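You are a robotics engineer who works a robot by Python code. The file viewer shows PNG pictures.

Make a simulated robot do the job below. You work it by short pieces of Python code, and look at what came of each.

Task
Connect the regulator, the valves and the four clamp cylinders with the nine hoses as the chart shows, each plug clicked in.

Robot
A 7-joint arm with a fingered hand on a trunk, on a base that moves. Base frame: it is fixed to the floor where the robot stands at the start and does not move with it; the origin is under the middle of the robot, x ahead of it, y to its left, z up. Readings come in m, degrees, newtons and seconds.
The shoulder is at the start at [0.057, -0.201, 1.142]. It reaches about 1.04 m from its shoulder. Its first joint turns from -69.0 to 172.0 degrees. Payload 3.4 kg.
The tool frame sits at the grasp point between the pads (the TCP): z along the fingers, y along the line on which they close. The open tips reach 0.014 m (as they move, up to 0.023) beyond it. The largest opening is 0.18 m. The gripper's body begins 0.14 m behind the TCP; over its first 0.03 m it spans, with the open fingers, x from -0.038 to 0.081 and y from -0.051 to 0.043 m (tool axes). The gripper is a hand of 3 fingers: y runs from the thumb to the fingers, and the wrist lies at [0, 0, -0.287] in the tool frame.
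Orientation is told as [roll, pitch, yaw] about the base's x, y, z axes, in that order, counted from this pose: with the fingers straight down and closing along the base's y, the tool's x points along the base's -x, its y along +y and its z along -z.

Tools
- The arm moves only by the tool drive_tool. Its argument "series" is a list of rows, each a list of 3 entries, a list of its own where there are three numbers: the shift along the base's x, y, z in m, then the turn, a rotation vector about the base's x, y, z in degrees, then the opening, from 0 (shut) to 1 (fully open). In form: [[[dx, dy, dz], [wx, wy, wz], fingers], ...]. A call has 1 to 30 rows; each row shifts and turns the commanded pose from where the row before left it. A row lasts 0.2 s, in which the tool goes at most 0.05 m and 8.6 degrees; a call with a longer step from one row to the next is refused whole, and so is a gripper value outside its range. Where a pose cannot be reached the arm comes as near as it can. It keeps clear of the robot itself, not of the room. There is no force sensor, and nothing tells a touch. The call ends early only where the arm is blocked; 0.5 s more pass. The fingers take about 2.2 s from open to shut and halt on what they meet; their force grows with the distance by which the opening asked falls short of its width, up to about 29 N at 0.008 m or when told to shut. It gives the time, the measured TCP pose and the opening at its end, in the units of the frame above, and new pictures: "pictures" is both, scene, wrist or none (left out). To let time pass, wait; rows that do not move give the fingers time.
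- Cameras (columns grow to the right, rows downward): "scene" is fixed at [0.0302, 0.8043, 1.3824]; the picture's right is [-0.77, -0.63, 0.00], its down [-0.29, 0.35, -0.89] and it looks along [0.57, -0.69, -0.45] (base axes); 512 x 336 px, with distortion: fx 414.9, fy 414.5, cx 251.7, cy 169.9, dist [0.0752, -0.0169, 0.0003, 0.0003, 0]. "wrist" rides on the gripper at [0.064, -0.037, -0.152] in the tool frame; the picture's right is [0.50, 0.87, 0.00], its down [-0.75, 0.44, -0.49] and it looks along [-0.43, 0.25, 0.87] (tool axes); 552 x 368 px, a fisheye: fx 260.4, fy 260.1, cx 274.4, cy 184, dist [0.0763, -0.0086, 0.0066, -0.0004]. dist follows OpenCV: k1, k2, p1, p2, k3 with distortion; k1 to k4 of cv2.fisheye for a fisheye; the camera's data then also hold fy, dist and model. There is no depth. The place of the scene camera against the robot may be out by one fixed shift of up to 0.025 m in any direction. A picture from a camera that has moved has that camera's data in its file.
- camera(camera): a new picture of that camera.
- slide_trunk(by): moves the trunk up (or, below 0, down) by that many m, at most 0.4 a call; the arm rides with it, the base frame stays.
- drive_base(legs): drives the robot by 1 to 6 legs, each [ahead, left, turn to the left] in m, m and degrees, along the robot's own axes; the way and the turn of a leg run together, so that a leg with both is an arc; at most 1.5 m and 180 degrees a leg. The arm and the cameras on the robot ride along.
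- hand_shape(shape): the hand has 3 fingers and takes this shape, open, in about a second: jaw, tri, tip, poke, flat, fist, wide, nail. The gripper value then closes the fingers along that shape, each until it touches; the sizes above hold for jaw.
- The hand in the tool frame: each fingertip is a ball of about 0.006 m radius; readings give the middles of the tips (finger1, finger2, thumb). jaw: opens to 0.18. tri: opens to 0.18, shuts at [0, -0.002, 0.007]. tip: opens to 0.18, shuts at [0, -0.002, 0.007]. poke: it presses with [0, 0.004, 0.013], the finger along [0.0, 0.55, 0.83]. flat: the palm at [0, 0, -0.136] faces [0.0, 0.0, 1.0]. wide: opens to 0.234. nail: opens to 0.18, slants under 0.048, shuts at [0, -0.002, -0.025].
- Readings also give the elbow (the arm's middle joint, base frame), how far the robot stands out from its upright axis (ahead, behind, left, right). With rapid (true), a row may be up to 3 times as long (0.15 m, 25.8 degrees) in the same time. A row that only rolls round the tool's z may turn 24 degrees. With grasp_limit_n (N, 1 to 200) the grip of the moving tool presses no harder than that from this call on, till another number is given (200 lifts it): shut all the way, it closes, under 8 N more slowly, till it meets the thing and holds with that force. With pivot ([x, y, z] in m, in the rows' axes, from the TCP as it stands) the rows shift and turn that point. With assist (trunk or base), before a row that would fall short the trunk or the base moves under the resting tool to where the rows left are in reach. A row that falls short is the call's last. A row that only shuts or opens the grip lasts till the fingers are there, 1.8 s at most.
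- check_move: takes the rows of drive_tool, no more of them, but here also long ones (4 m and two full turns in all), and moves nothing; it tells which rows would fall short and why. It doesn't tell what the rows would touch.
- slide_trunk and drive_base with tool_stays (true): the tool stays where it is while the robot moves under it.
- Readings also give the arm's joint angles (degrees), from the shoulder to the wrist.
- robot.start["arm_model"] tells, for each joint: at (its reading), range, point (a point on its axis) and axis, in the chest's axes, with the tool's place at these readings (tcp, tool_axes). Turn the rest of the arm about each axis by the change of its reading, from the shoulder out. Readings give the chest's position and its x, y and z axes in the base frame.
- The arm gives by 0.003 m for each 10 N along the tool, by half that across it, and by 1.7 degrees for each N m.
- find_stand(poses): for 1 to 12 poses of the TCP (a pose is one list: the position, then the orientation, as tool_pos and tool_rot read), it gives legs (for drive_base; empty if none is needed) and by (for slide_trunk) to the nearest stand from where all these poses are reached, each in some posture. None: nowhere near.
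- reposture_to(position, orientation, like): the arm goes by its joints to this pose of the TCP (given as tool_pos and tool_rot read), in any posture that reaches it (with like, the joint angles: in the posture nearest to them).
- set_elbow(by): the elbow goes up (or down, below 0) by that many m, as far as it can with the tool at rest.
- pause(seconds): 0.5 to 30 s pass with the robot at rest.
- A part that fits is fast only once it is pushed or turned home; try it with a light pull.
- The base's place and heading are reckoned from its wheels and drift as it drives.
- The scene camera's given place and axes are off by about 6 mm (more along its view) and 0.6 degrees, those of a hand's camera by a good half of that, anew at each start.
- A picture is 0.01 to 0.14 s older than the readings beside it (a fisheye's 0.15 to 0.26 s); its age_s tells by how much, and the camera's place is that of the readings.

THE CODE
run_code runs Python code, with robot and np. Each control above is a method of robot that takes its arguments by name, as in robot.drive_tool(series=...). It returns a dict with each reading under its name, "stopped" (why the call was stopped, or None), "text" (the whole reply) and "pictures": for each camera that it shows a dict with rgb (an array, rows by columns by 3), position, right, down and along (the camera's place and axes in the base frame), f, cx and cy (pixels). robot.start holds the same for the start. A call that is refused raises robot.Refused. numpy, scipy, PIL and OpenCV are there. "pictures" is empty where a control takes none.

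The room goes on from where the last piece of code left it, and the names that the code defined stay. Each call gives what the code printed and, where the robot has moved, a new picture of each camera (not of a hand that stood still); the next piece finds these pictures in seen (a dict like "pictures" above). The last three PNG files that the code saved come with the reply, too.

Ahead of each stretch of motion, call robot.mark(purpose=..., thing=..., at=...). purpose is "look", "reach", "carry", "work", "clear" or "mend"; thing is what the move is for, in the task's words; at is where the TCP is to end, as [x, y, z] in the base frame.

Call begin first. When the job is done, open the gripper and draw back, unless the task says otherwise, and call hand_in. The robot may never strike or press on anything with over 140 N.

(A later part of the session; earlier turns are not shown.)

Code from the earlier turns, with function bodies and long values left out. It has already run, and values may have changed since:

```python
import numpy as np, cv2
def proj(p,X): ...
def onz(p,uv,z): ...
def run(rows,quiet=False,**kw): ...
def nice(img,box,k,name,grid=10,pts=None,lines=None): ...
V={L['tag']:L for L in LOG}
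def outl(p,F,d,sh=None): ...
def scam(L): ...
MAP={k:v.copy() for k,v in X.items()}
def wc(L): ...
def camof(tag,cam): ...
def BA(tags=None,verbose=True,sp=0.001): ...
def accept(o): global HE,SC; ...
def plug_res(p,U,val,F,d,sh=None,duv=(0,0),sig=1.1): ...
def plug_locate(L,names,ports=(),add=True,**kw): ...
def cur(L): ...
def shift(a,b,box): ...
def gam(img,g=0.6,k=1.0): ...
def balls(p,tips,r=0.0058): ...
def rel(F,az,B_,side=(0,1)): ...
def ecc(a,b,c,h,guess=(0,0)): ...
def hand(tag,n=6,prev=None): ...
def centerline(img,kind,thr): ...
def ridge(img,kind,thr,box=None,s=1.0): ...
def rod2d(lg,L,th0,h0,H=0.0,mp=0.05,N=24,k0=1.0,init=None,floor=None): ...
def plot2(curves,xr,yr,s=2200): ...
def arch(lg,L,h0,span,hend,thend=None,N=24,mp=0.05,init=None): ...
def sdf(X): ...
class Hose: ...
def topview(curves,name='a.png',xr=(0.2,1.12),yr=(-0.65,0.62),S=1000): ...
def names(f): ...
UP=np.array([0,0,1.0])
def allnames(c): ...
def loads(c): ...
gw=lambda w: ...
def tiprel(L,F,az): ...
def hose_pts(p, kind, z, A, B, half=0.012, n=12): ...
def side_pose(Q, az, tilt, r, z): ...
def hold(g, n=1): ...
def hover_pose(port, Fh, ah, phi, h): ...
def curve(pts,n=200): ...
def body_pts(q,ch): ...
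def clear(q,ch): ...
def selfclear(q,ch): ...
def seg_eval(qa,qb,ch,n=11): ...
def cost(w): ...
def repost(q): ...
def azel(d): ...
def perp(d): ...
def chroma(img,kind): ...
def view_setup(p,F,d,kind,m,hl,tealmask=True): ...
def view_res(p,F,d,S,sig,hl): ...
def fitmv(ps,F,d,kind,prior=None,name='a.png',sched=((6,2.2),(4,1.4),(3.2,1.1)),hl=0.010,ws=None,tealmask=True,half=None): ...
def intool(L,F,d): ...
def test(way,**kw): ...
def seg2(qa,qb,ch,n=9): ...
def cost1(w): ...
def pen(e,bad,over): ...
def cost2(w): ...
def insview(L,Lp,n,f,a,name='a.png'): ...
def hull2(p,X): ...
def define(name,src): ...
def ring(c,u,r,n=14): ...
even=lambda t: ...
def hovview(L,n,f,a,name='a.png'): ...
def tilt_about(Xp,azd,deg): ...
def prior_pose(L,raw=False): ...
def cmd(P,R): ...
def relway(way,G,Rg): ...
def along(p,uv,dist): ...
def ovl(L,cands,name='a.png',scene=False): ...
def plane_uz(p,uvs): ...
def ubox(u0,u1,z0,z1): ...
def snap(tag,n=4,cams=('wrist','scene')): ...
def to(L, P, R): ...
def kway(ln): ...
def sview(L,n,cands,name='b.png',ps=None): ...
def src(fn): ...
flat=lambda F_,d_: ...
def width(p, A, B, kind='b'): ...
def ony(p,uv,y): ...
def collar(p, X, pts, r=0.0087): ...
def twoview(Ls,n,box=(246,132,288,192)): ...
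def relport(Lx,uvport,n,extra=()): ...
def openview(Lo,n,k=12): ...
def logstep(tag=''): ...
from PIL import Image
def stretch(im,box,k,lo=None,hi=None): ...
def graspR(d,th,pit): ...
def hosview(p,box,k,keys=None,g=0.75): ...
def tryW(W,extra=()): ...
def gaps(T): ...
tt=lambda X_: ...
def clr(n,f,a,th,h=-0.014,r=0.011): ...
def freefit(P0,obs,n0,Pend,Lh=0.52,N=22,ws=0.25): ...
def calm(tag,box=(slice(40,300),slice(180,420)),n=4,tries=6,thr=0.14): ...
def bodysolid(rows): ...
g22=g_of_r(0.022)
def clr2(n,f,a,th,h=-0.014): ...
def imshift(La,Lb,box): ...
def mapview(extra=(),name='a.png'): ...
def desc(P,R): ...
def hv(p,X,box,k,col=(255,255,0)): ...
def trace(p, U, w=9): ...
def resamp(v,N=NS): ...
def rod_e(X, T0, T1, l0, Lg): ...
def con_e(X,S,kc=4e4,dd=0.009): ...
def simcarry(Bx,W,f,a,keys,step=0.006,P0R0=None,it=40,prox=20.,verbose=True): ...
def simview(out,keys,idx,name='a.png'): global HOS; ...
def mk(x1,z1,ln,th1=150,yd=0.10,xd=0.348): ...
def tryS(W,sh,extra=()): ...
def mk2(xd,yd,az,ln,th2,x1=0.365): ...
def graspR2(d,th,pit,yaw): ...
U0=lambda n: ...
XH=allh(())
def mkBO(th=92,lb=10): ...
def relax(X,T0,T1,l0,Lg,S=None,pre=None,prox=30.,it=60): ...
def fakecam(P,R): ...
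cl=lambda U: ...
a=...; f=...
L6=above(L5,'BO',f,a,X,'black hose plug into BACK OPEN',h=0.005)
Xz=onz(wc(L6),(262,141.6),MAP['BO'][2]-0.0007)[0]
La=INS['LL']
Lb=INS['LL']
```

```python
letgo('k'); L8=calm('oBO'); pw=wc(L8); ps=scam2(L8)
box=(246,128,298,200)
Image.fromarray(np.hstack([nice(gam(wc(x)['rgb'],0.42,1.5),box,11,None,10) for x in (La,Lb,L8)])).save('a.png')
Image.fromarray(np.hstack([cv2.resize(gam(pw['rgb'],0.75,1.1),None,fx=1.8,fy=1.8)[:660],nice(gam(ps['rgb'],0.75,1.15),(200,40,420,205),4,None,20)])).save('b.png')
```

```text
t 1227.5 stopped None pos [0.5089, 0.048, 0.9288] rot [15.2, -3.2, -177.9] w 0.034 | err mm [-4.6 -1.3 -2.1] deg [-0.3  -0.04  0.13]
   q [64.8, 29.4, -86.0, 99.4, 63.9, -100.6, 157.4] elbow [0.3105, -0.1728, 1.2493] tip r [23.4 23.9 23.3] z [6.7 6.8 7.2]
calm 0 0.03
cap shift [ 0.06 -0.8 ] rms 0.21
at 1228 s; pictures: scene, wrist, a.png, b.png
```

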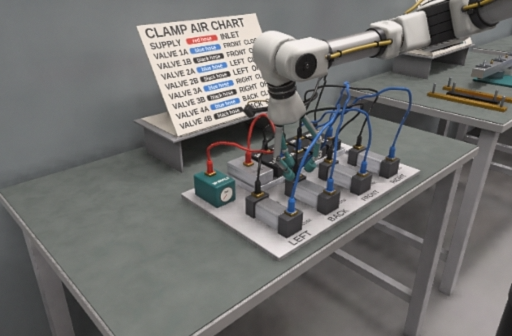

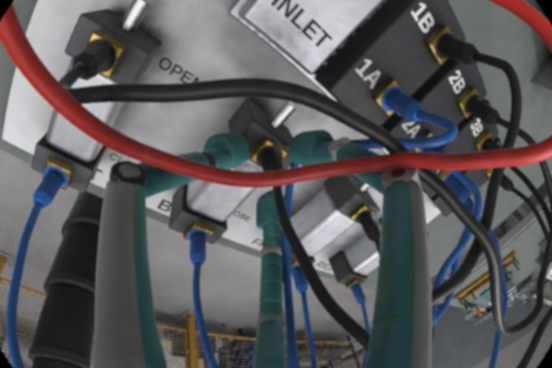

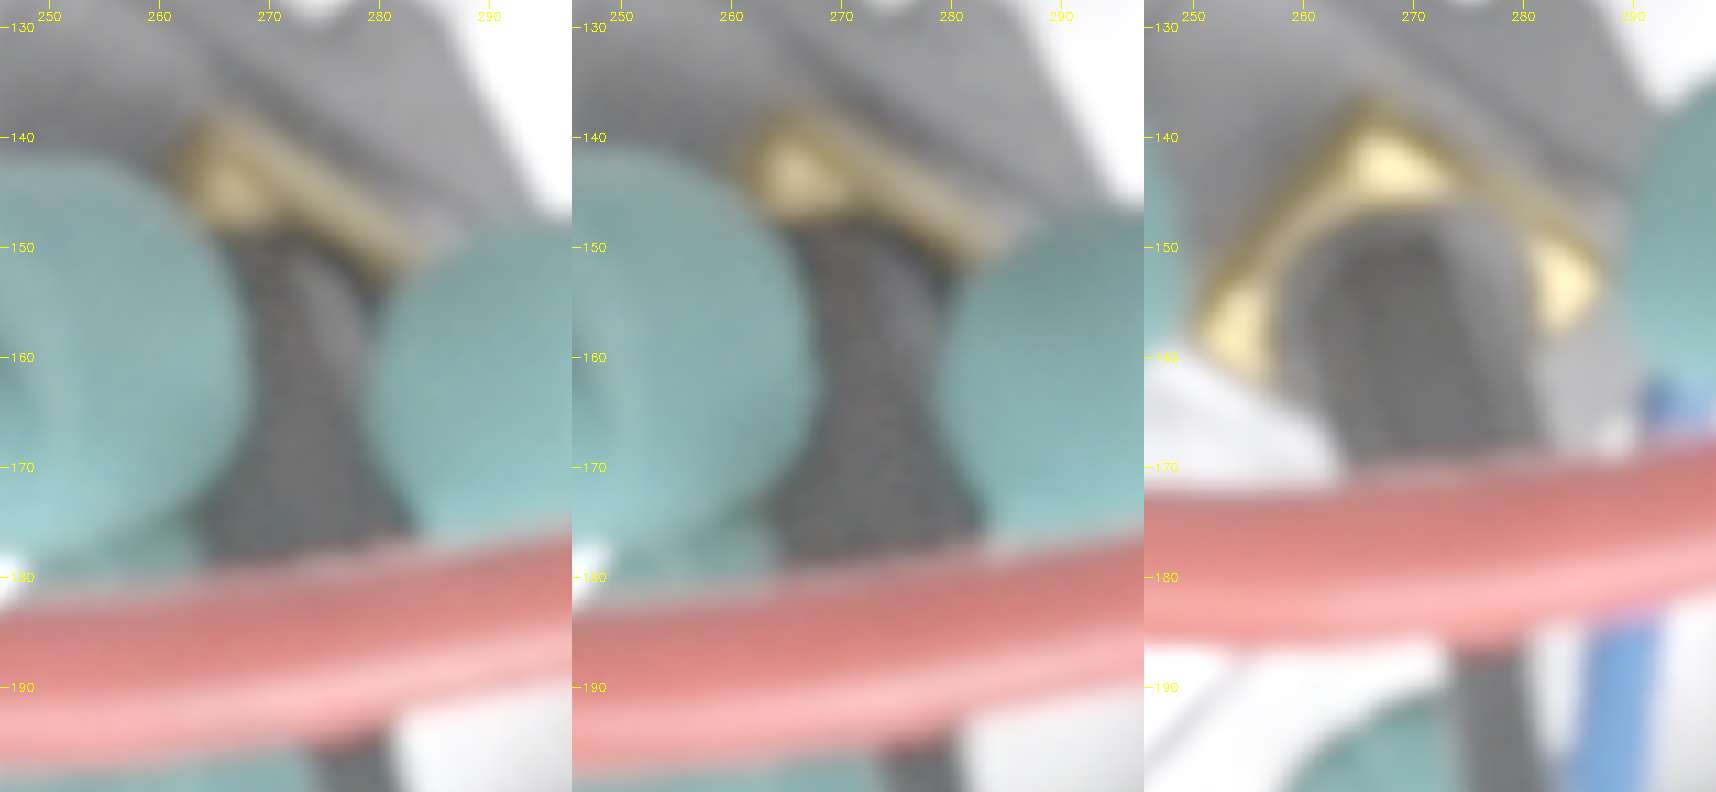

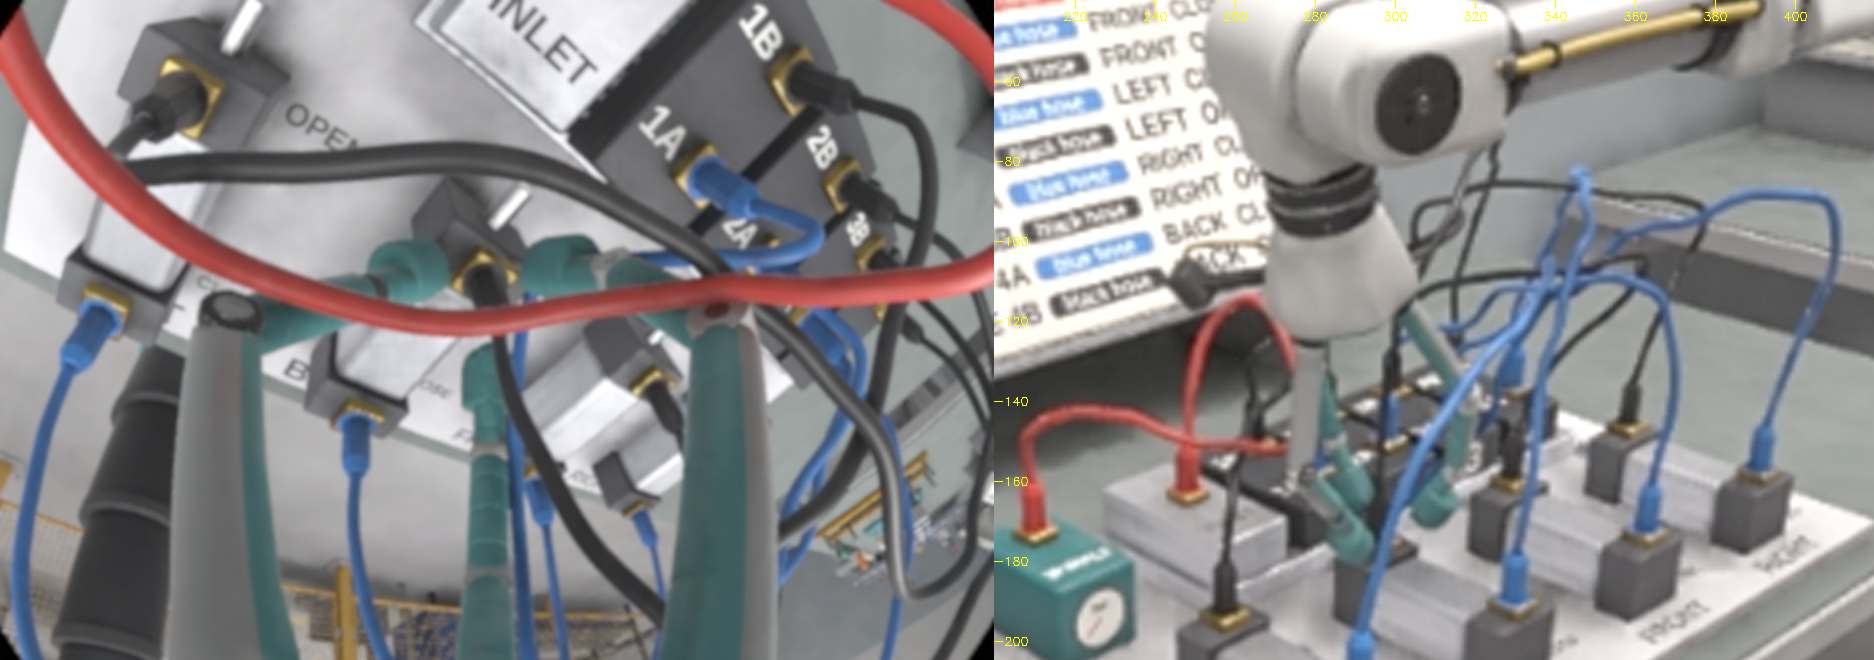

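```python
Pt,Rt=cur(L8); print(Pt.round(4))
W=[(Pt+[-0.001,0.005,0.03],Rt),((0.484,0.105,0.985),thR(94,274,8)),((0.472,0.118,1.075),thR(98,278,2))]
way=[cmd(np.array(P,float),R)+(g22,) for P,R in W]; rows=plan2(way,box=2,v=0.022); t_=robot.check_move(series=rows)['text']; print(len(rows),t_[:30],np.array(pathclear(rows,XH))[:,1]); assert t_.startswith('every')
robot.mark(purpose='clear',thing='black hose plug in BACK OPEN',at=way[-1][0].round(3).tolist())
run(rows); print(spiral())
L9=calm('aftBO'); pw=wc(L9); ps=scam(L9)
Image.fromarray(cv2.resize(gam(pw['rgb'],0.75,1.1),None,fx=3.2,fy=3.2,interpolation=cv2.INTER_CUBIC)).save('a.png')
Image.fromarray(nice(gam(ps['rgb'],0.75,1.15),(190,30,430,225),7,None,20)).save('b.png')
```

```text
[0.5113 0.0544 0.9292]
11 every row is in reach
fingerti [ 11  16  30  45  59  69  84 103 122 141 155 160]
t 1230.3 stopped None pos [0.4681, 0.112, 1.0716] rot [2.0, 0.0, -172.2] w 0.0334 | err mm [-2.8 -0.6 -2.2] deg [ 0.   -0.   -0.29]
   q [70.8, 34.3, -73.8, 118.5, 77.5, -103.9, 162.5] elbow [0.311, -0.2008, 1.2931] tip r [22.7 22.4 23.3] z [6.5 7.1 7.2]
tips r [22.7 22.4 23.3] az off [-0. -2.  1.]
calm 0 0.13
at 1230 s; pictures: scene, wrist, a.png, b.png
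```

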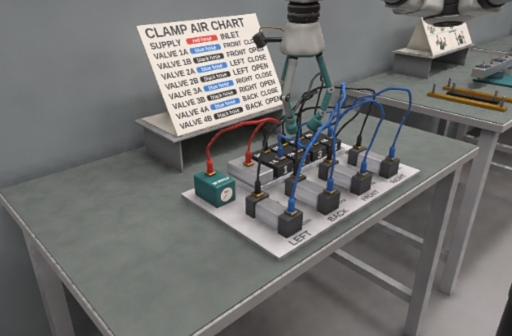

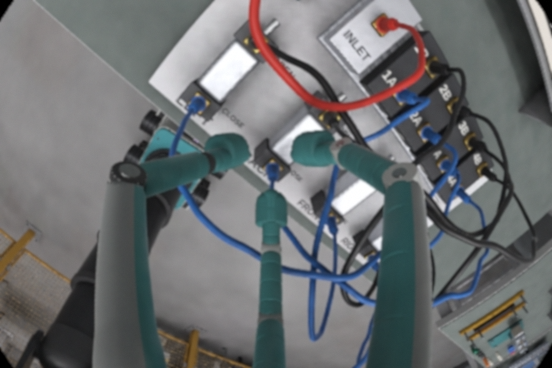

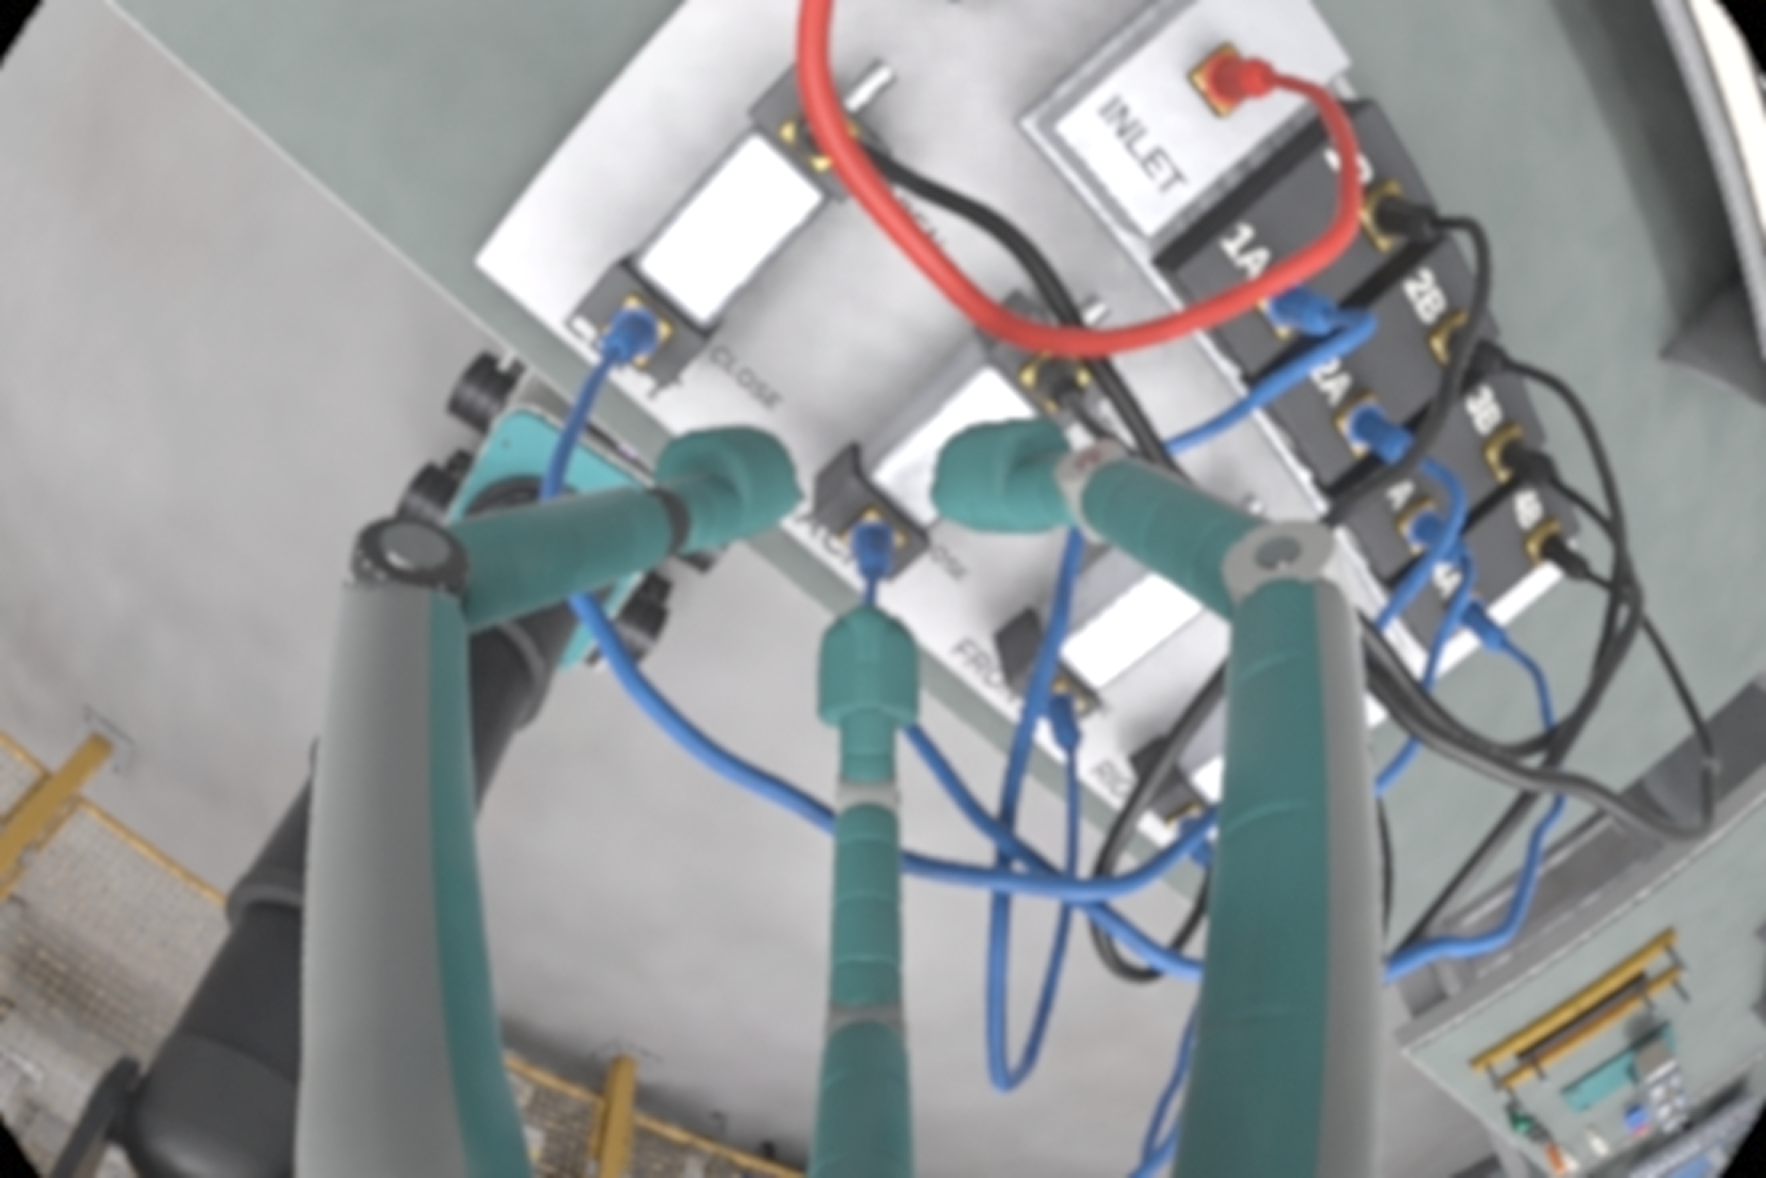

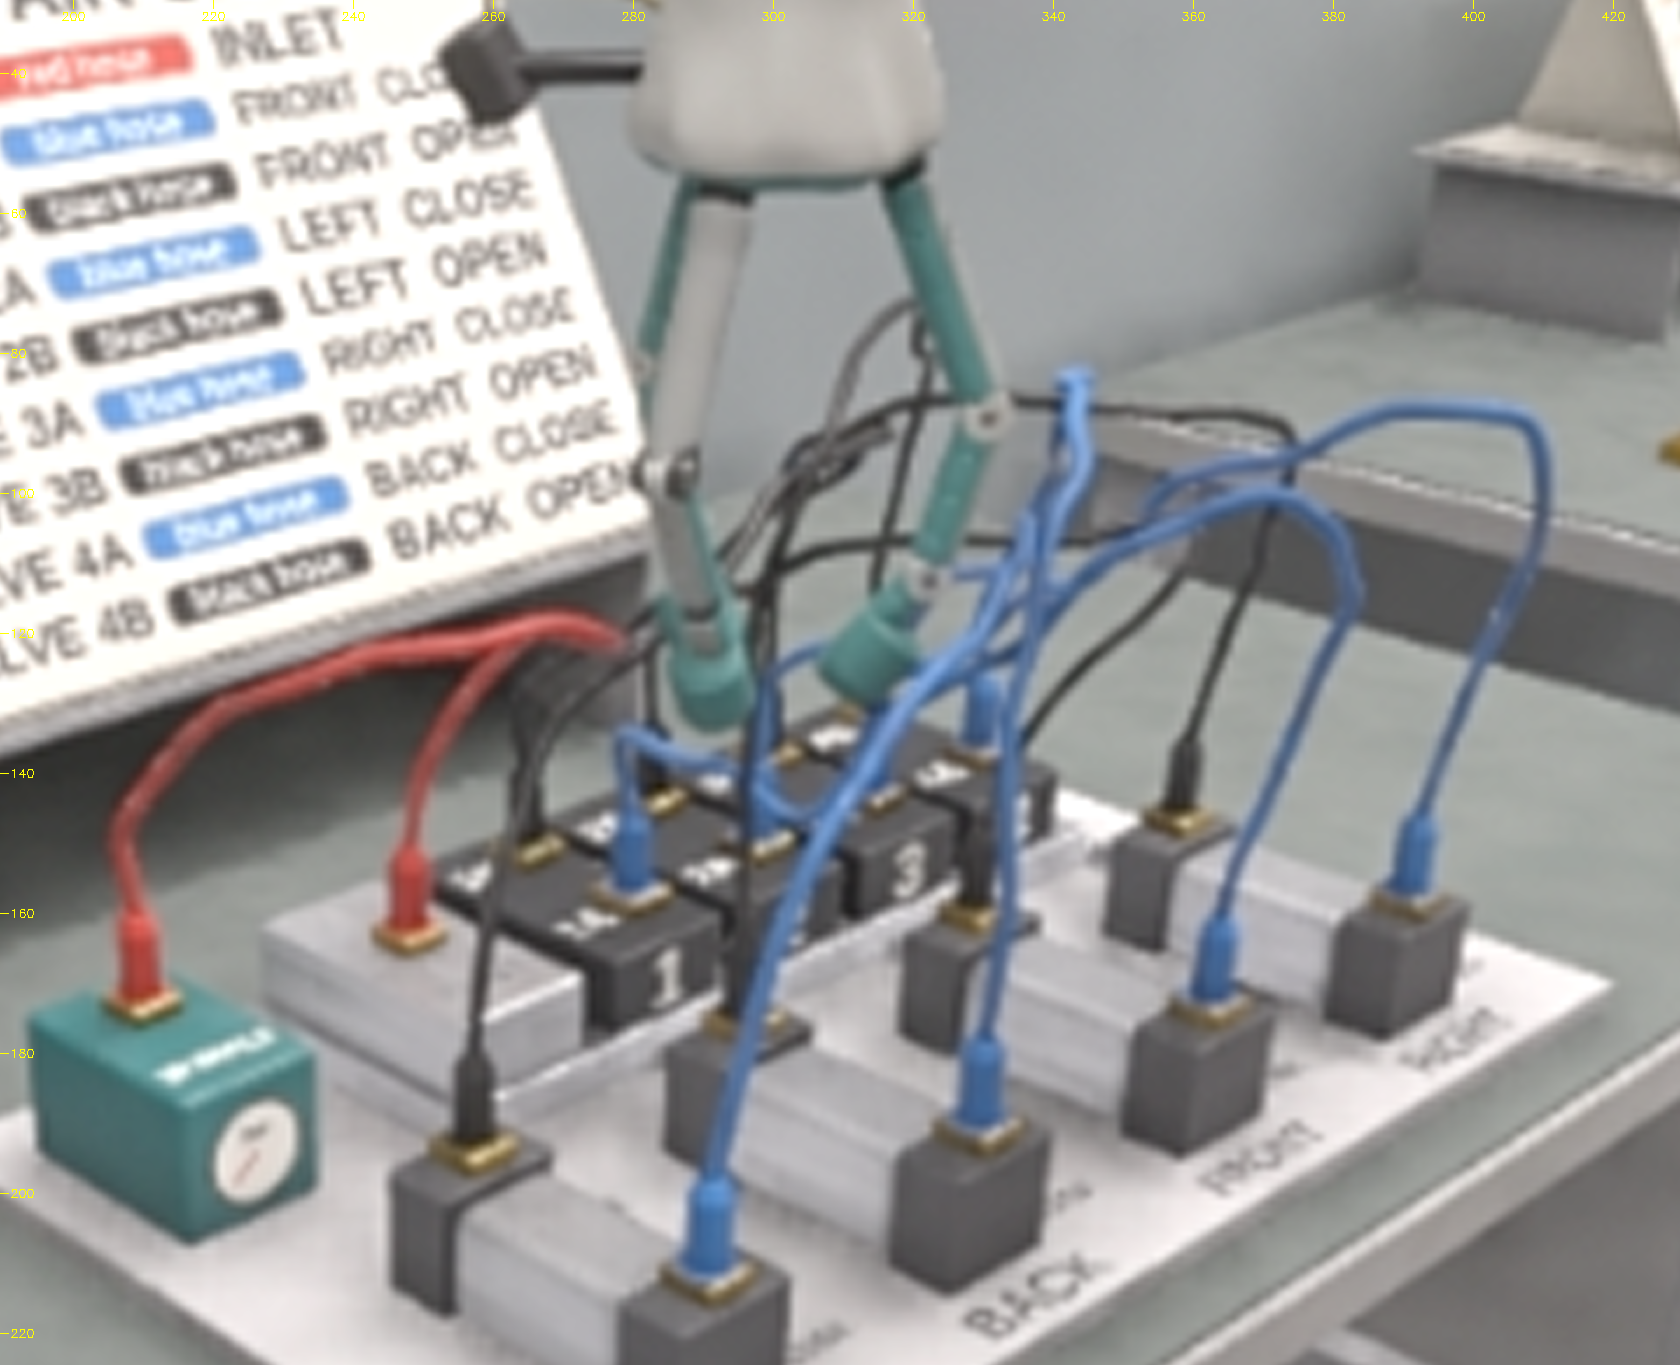

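```python
Lf=snap('final1',n=8); psf=scam(Lf); order=['SUP','INL','1A','FC','1B','FO','2A','LC','2B','LO','3A','RC','3B','RO','4A','BC','4B','BO']
def tile(p,n,sz=300,g=0.6,lab=''):
    c=proj(p,MAP[n]+UP*0.012)[0]; sc=p['f']/np.linalg.norm(MAP[n]-p['position']); h=int(max(11,round(sc*0.028))); H,Wd=p['rgb'].shape[:2]
    c=np.clip(c,h,[Wd-h-1,H-h-1]).astype(int); box=(c[0]-h,c[1]-h,c[0]+h,c[1]+h); k=max(2,int(round(sz/(2*h))))
    im=nice(gam(p['rgb'],g,1.15),box,k,None,1000,lines=outl(p,MAP[n],-UP)[:1]); im=cv2.resize(im,(sz,sz)).copy(); cv2.putText(im,n+lab,(5,24),0,0.8,(255,255,0),2); return im
T=[tile(psf,n) for n in order]; Image.fromarray(np.vstack([np.hstack(T[i:i+6]) for i in (0,6,12)])).save('a.png')
pick={'INL':'final1','1A':'oBO','FC':'hovBO','1B':'oBO','FO':'oBO','2A':'hovBO','LC':'oBO','2B':'oBO','LO':'oBO','3A':'hovBO','RC':'aftBC','3B':'hovBO','RO':'hovBO','4A':'final1','BC':'oBO','4B':'final1','BO':'final1','SUP':'hovBC'}
T=[tile(wc(V[pick[n]]),n,g=0.5) for n in order]; Image.fromarray(np.vstack([np.hstack(T[i:i+6]) for i in (0,6,12)])).save('b.png')
```

```text
at 1230 s; pictures: a.png, b.png
```

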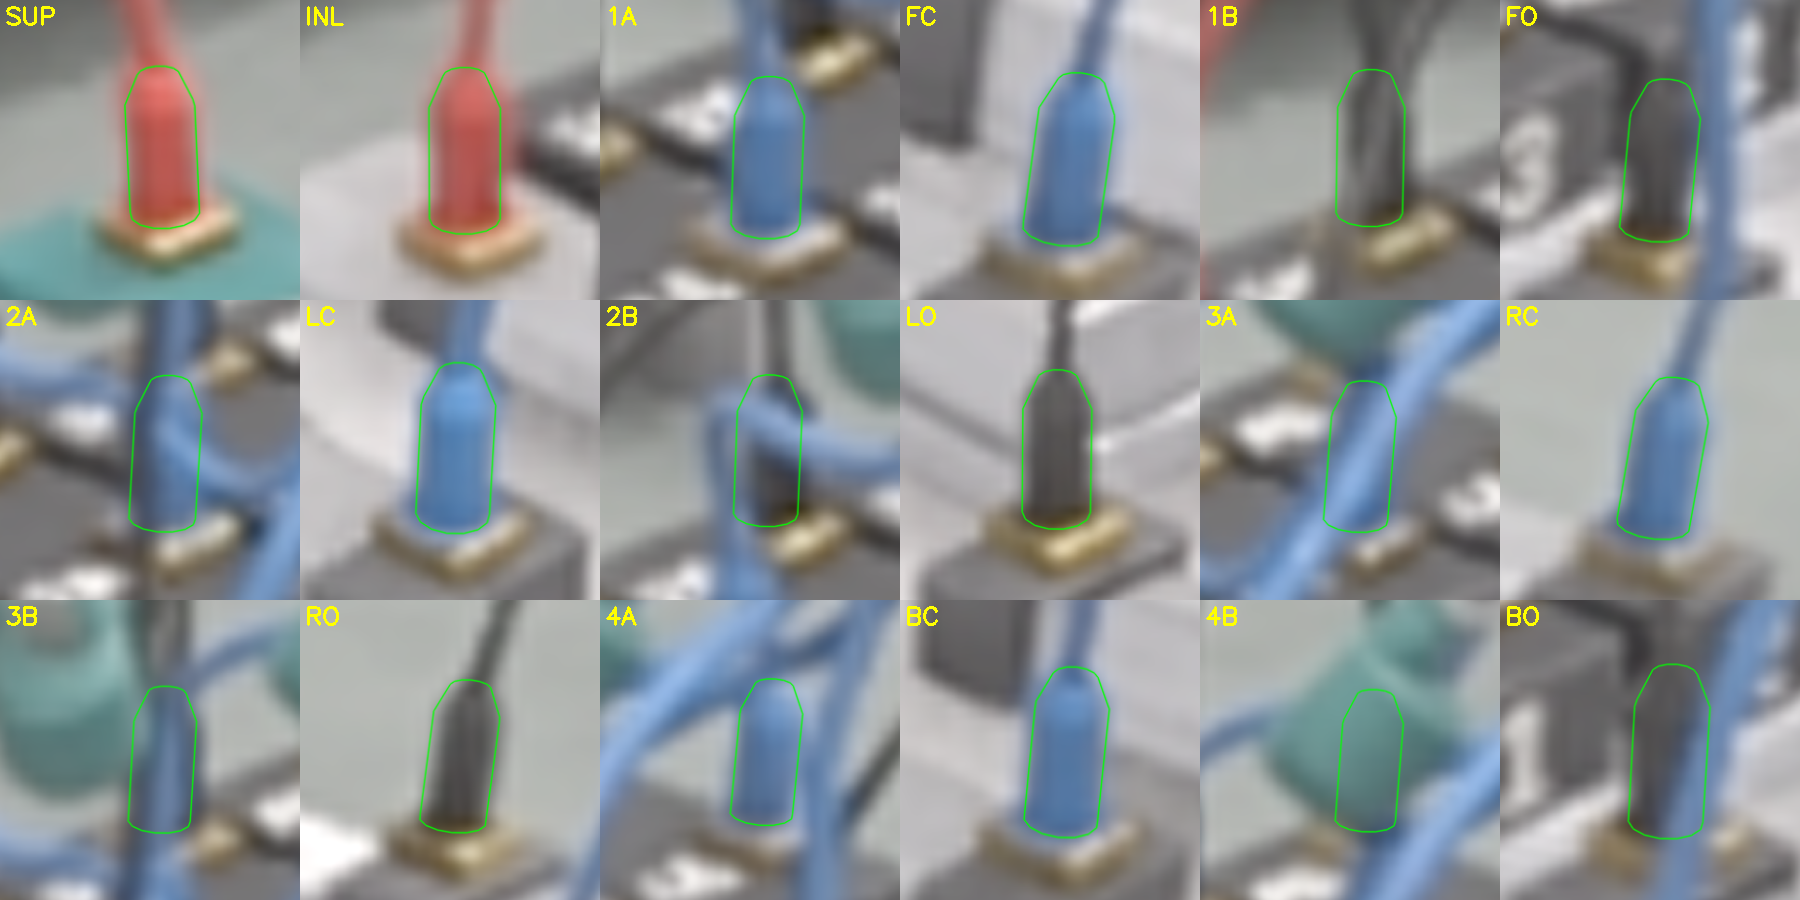

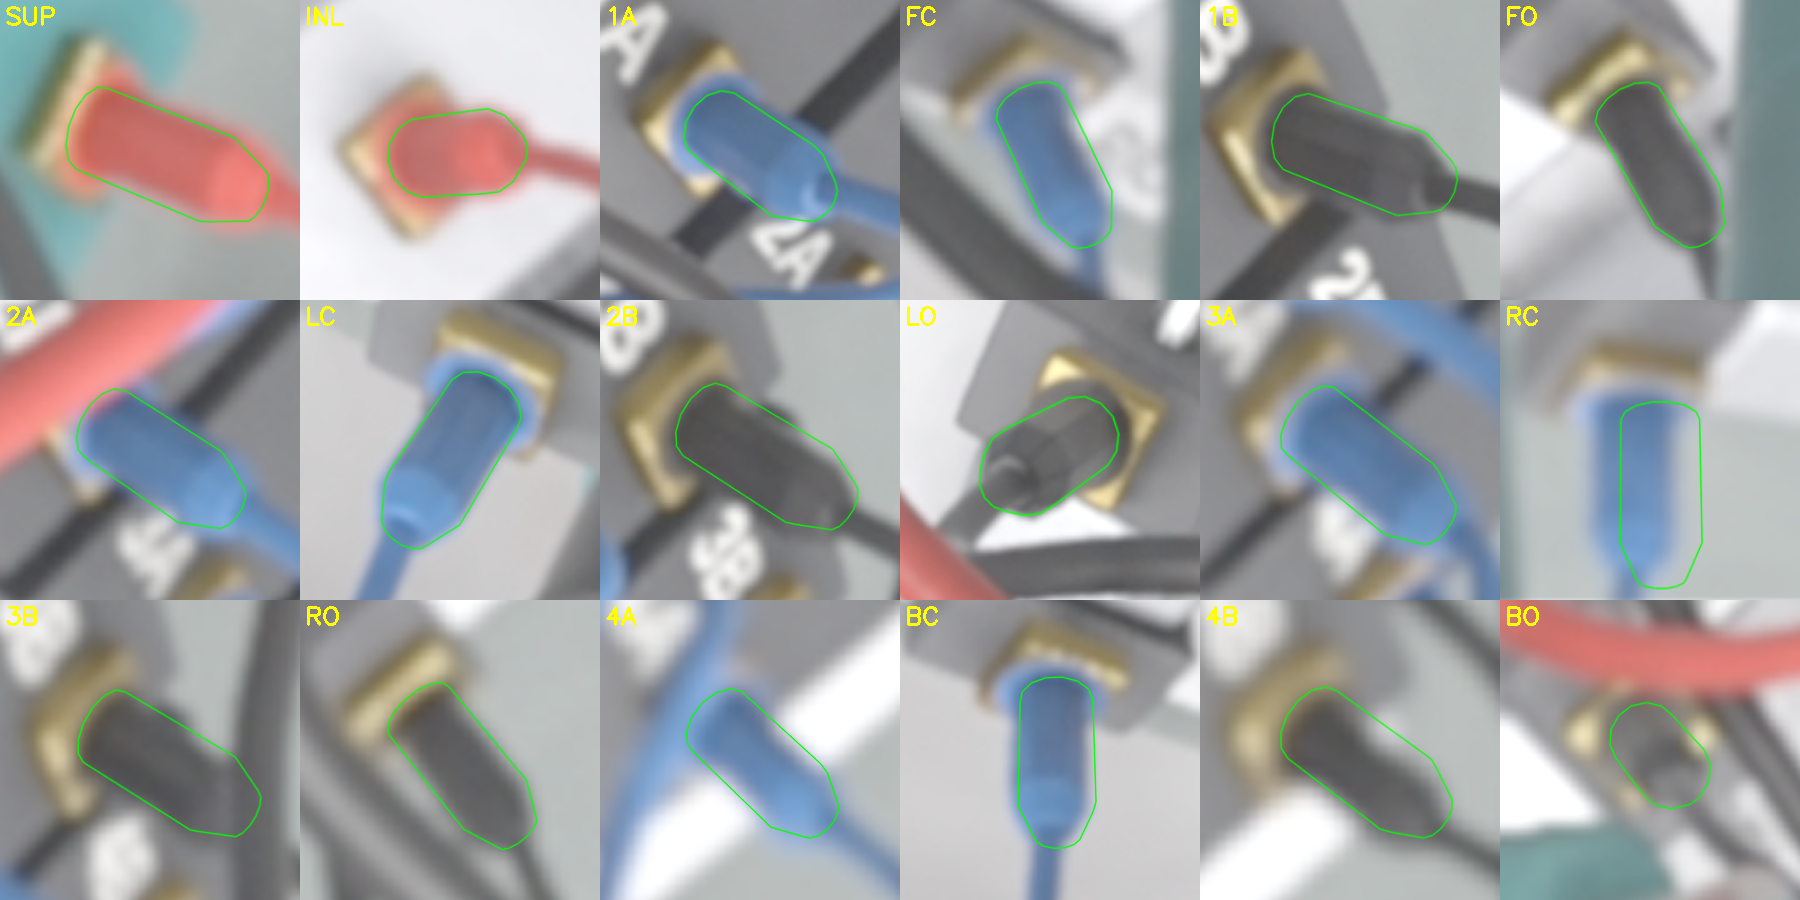

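```python
W=[((0.466,0.124,1.155),thR(102)),((0.43,0.19,1.195),thR(112)),((0.36,0.30,1.20),thR(125))]
way=[cmd(np.array(P,float),R)+(g,) for (P,R),g in zip(W,(g22,0.45,0.9))]; rows=plan2(way,box=3,v=0.03); rows+=hold(1.0,2)
t_=robot.check_move(series=rows)['text']; print(len(rows),t_[:200]); print(np.array(pathclear(rows,allh(()))).T); assert t_.startswith('every')
robot.mark(purpose='clear',thing='hand away from the hoses',at=way[-1][0].round(3).tolist())
run(rows,grasp_limit_n=200); print(spiral())
robot.pause(seconds=2)
Lf=snap('final2',n=8); pw=wc(Lf); psf=scam(Lf)
Image.fromarray(cv2.resize(gam(pw['rgb'],0.75,1.1),None,fx=3.2,fy=3.2,interpolation=cv2.INTER_CUBIC)).save('a.png')
Image.fromarray(nice(gam(psf['rgb'],0.8,1.1),(130,5,430,265),6,None,1000)).save('b.png')
T=[tile(psf,n) for n in order]; Image.fromarray(np.vstack([np.hstack(T[i:i+6]) for i in (0,6,12)])).save('c.png')
```

```text
15 every row is in reach
fingertips at the last pose, as now bent (base frame): [[0.379, 0.295, 1.188], [0.347, 0.272, 1.189], [0.343, 0.311, 1.188]]
[[  9  12  19  35  54  70  86 101 115 128 143 155 163 166 164 164]
 [160 165 180 204 229 249 264 274 280 282 287 293 298 299 299 299]]
t 1234.4 stopped None pos [0.3567, 0.2922, 1.194] rot [-0.2, -0.2, -145.0] w 0.1801 | err mm [-1.9 -2.3 -4.8] deg [ 0.05  0.28 -0.09]
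   q [96.5, 13.5, -80.6, 120.5, 101.2, -96.2, 163.0] elbow [0.3703, -0.0707, 1.4394] tip r [96.9 96.9 95.5] z [7.9 6.6 7.2]
tips r [96.9 96.9 95.5] az off [0. 0. 0.]
at 1236 s; pictures: scene, wrist, a.png, b.png, c.png
```

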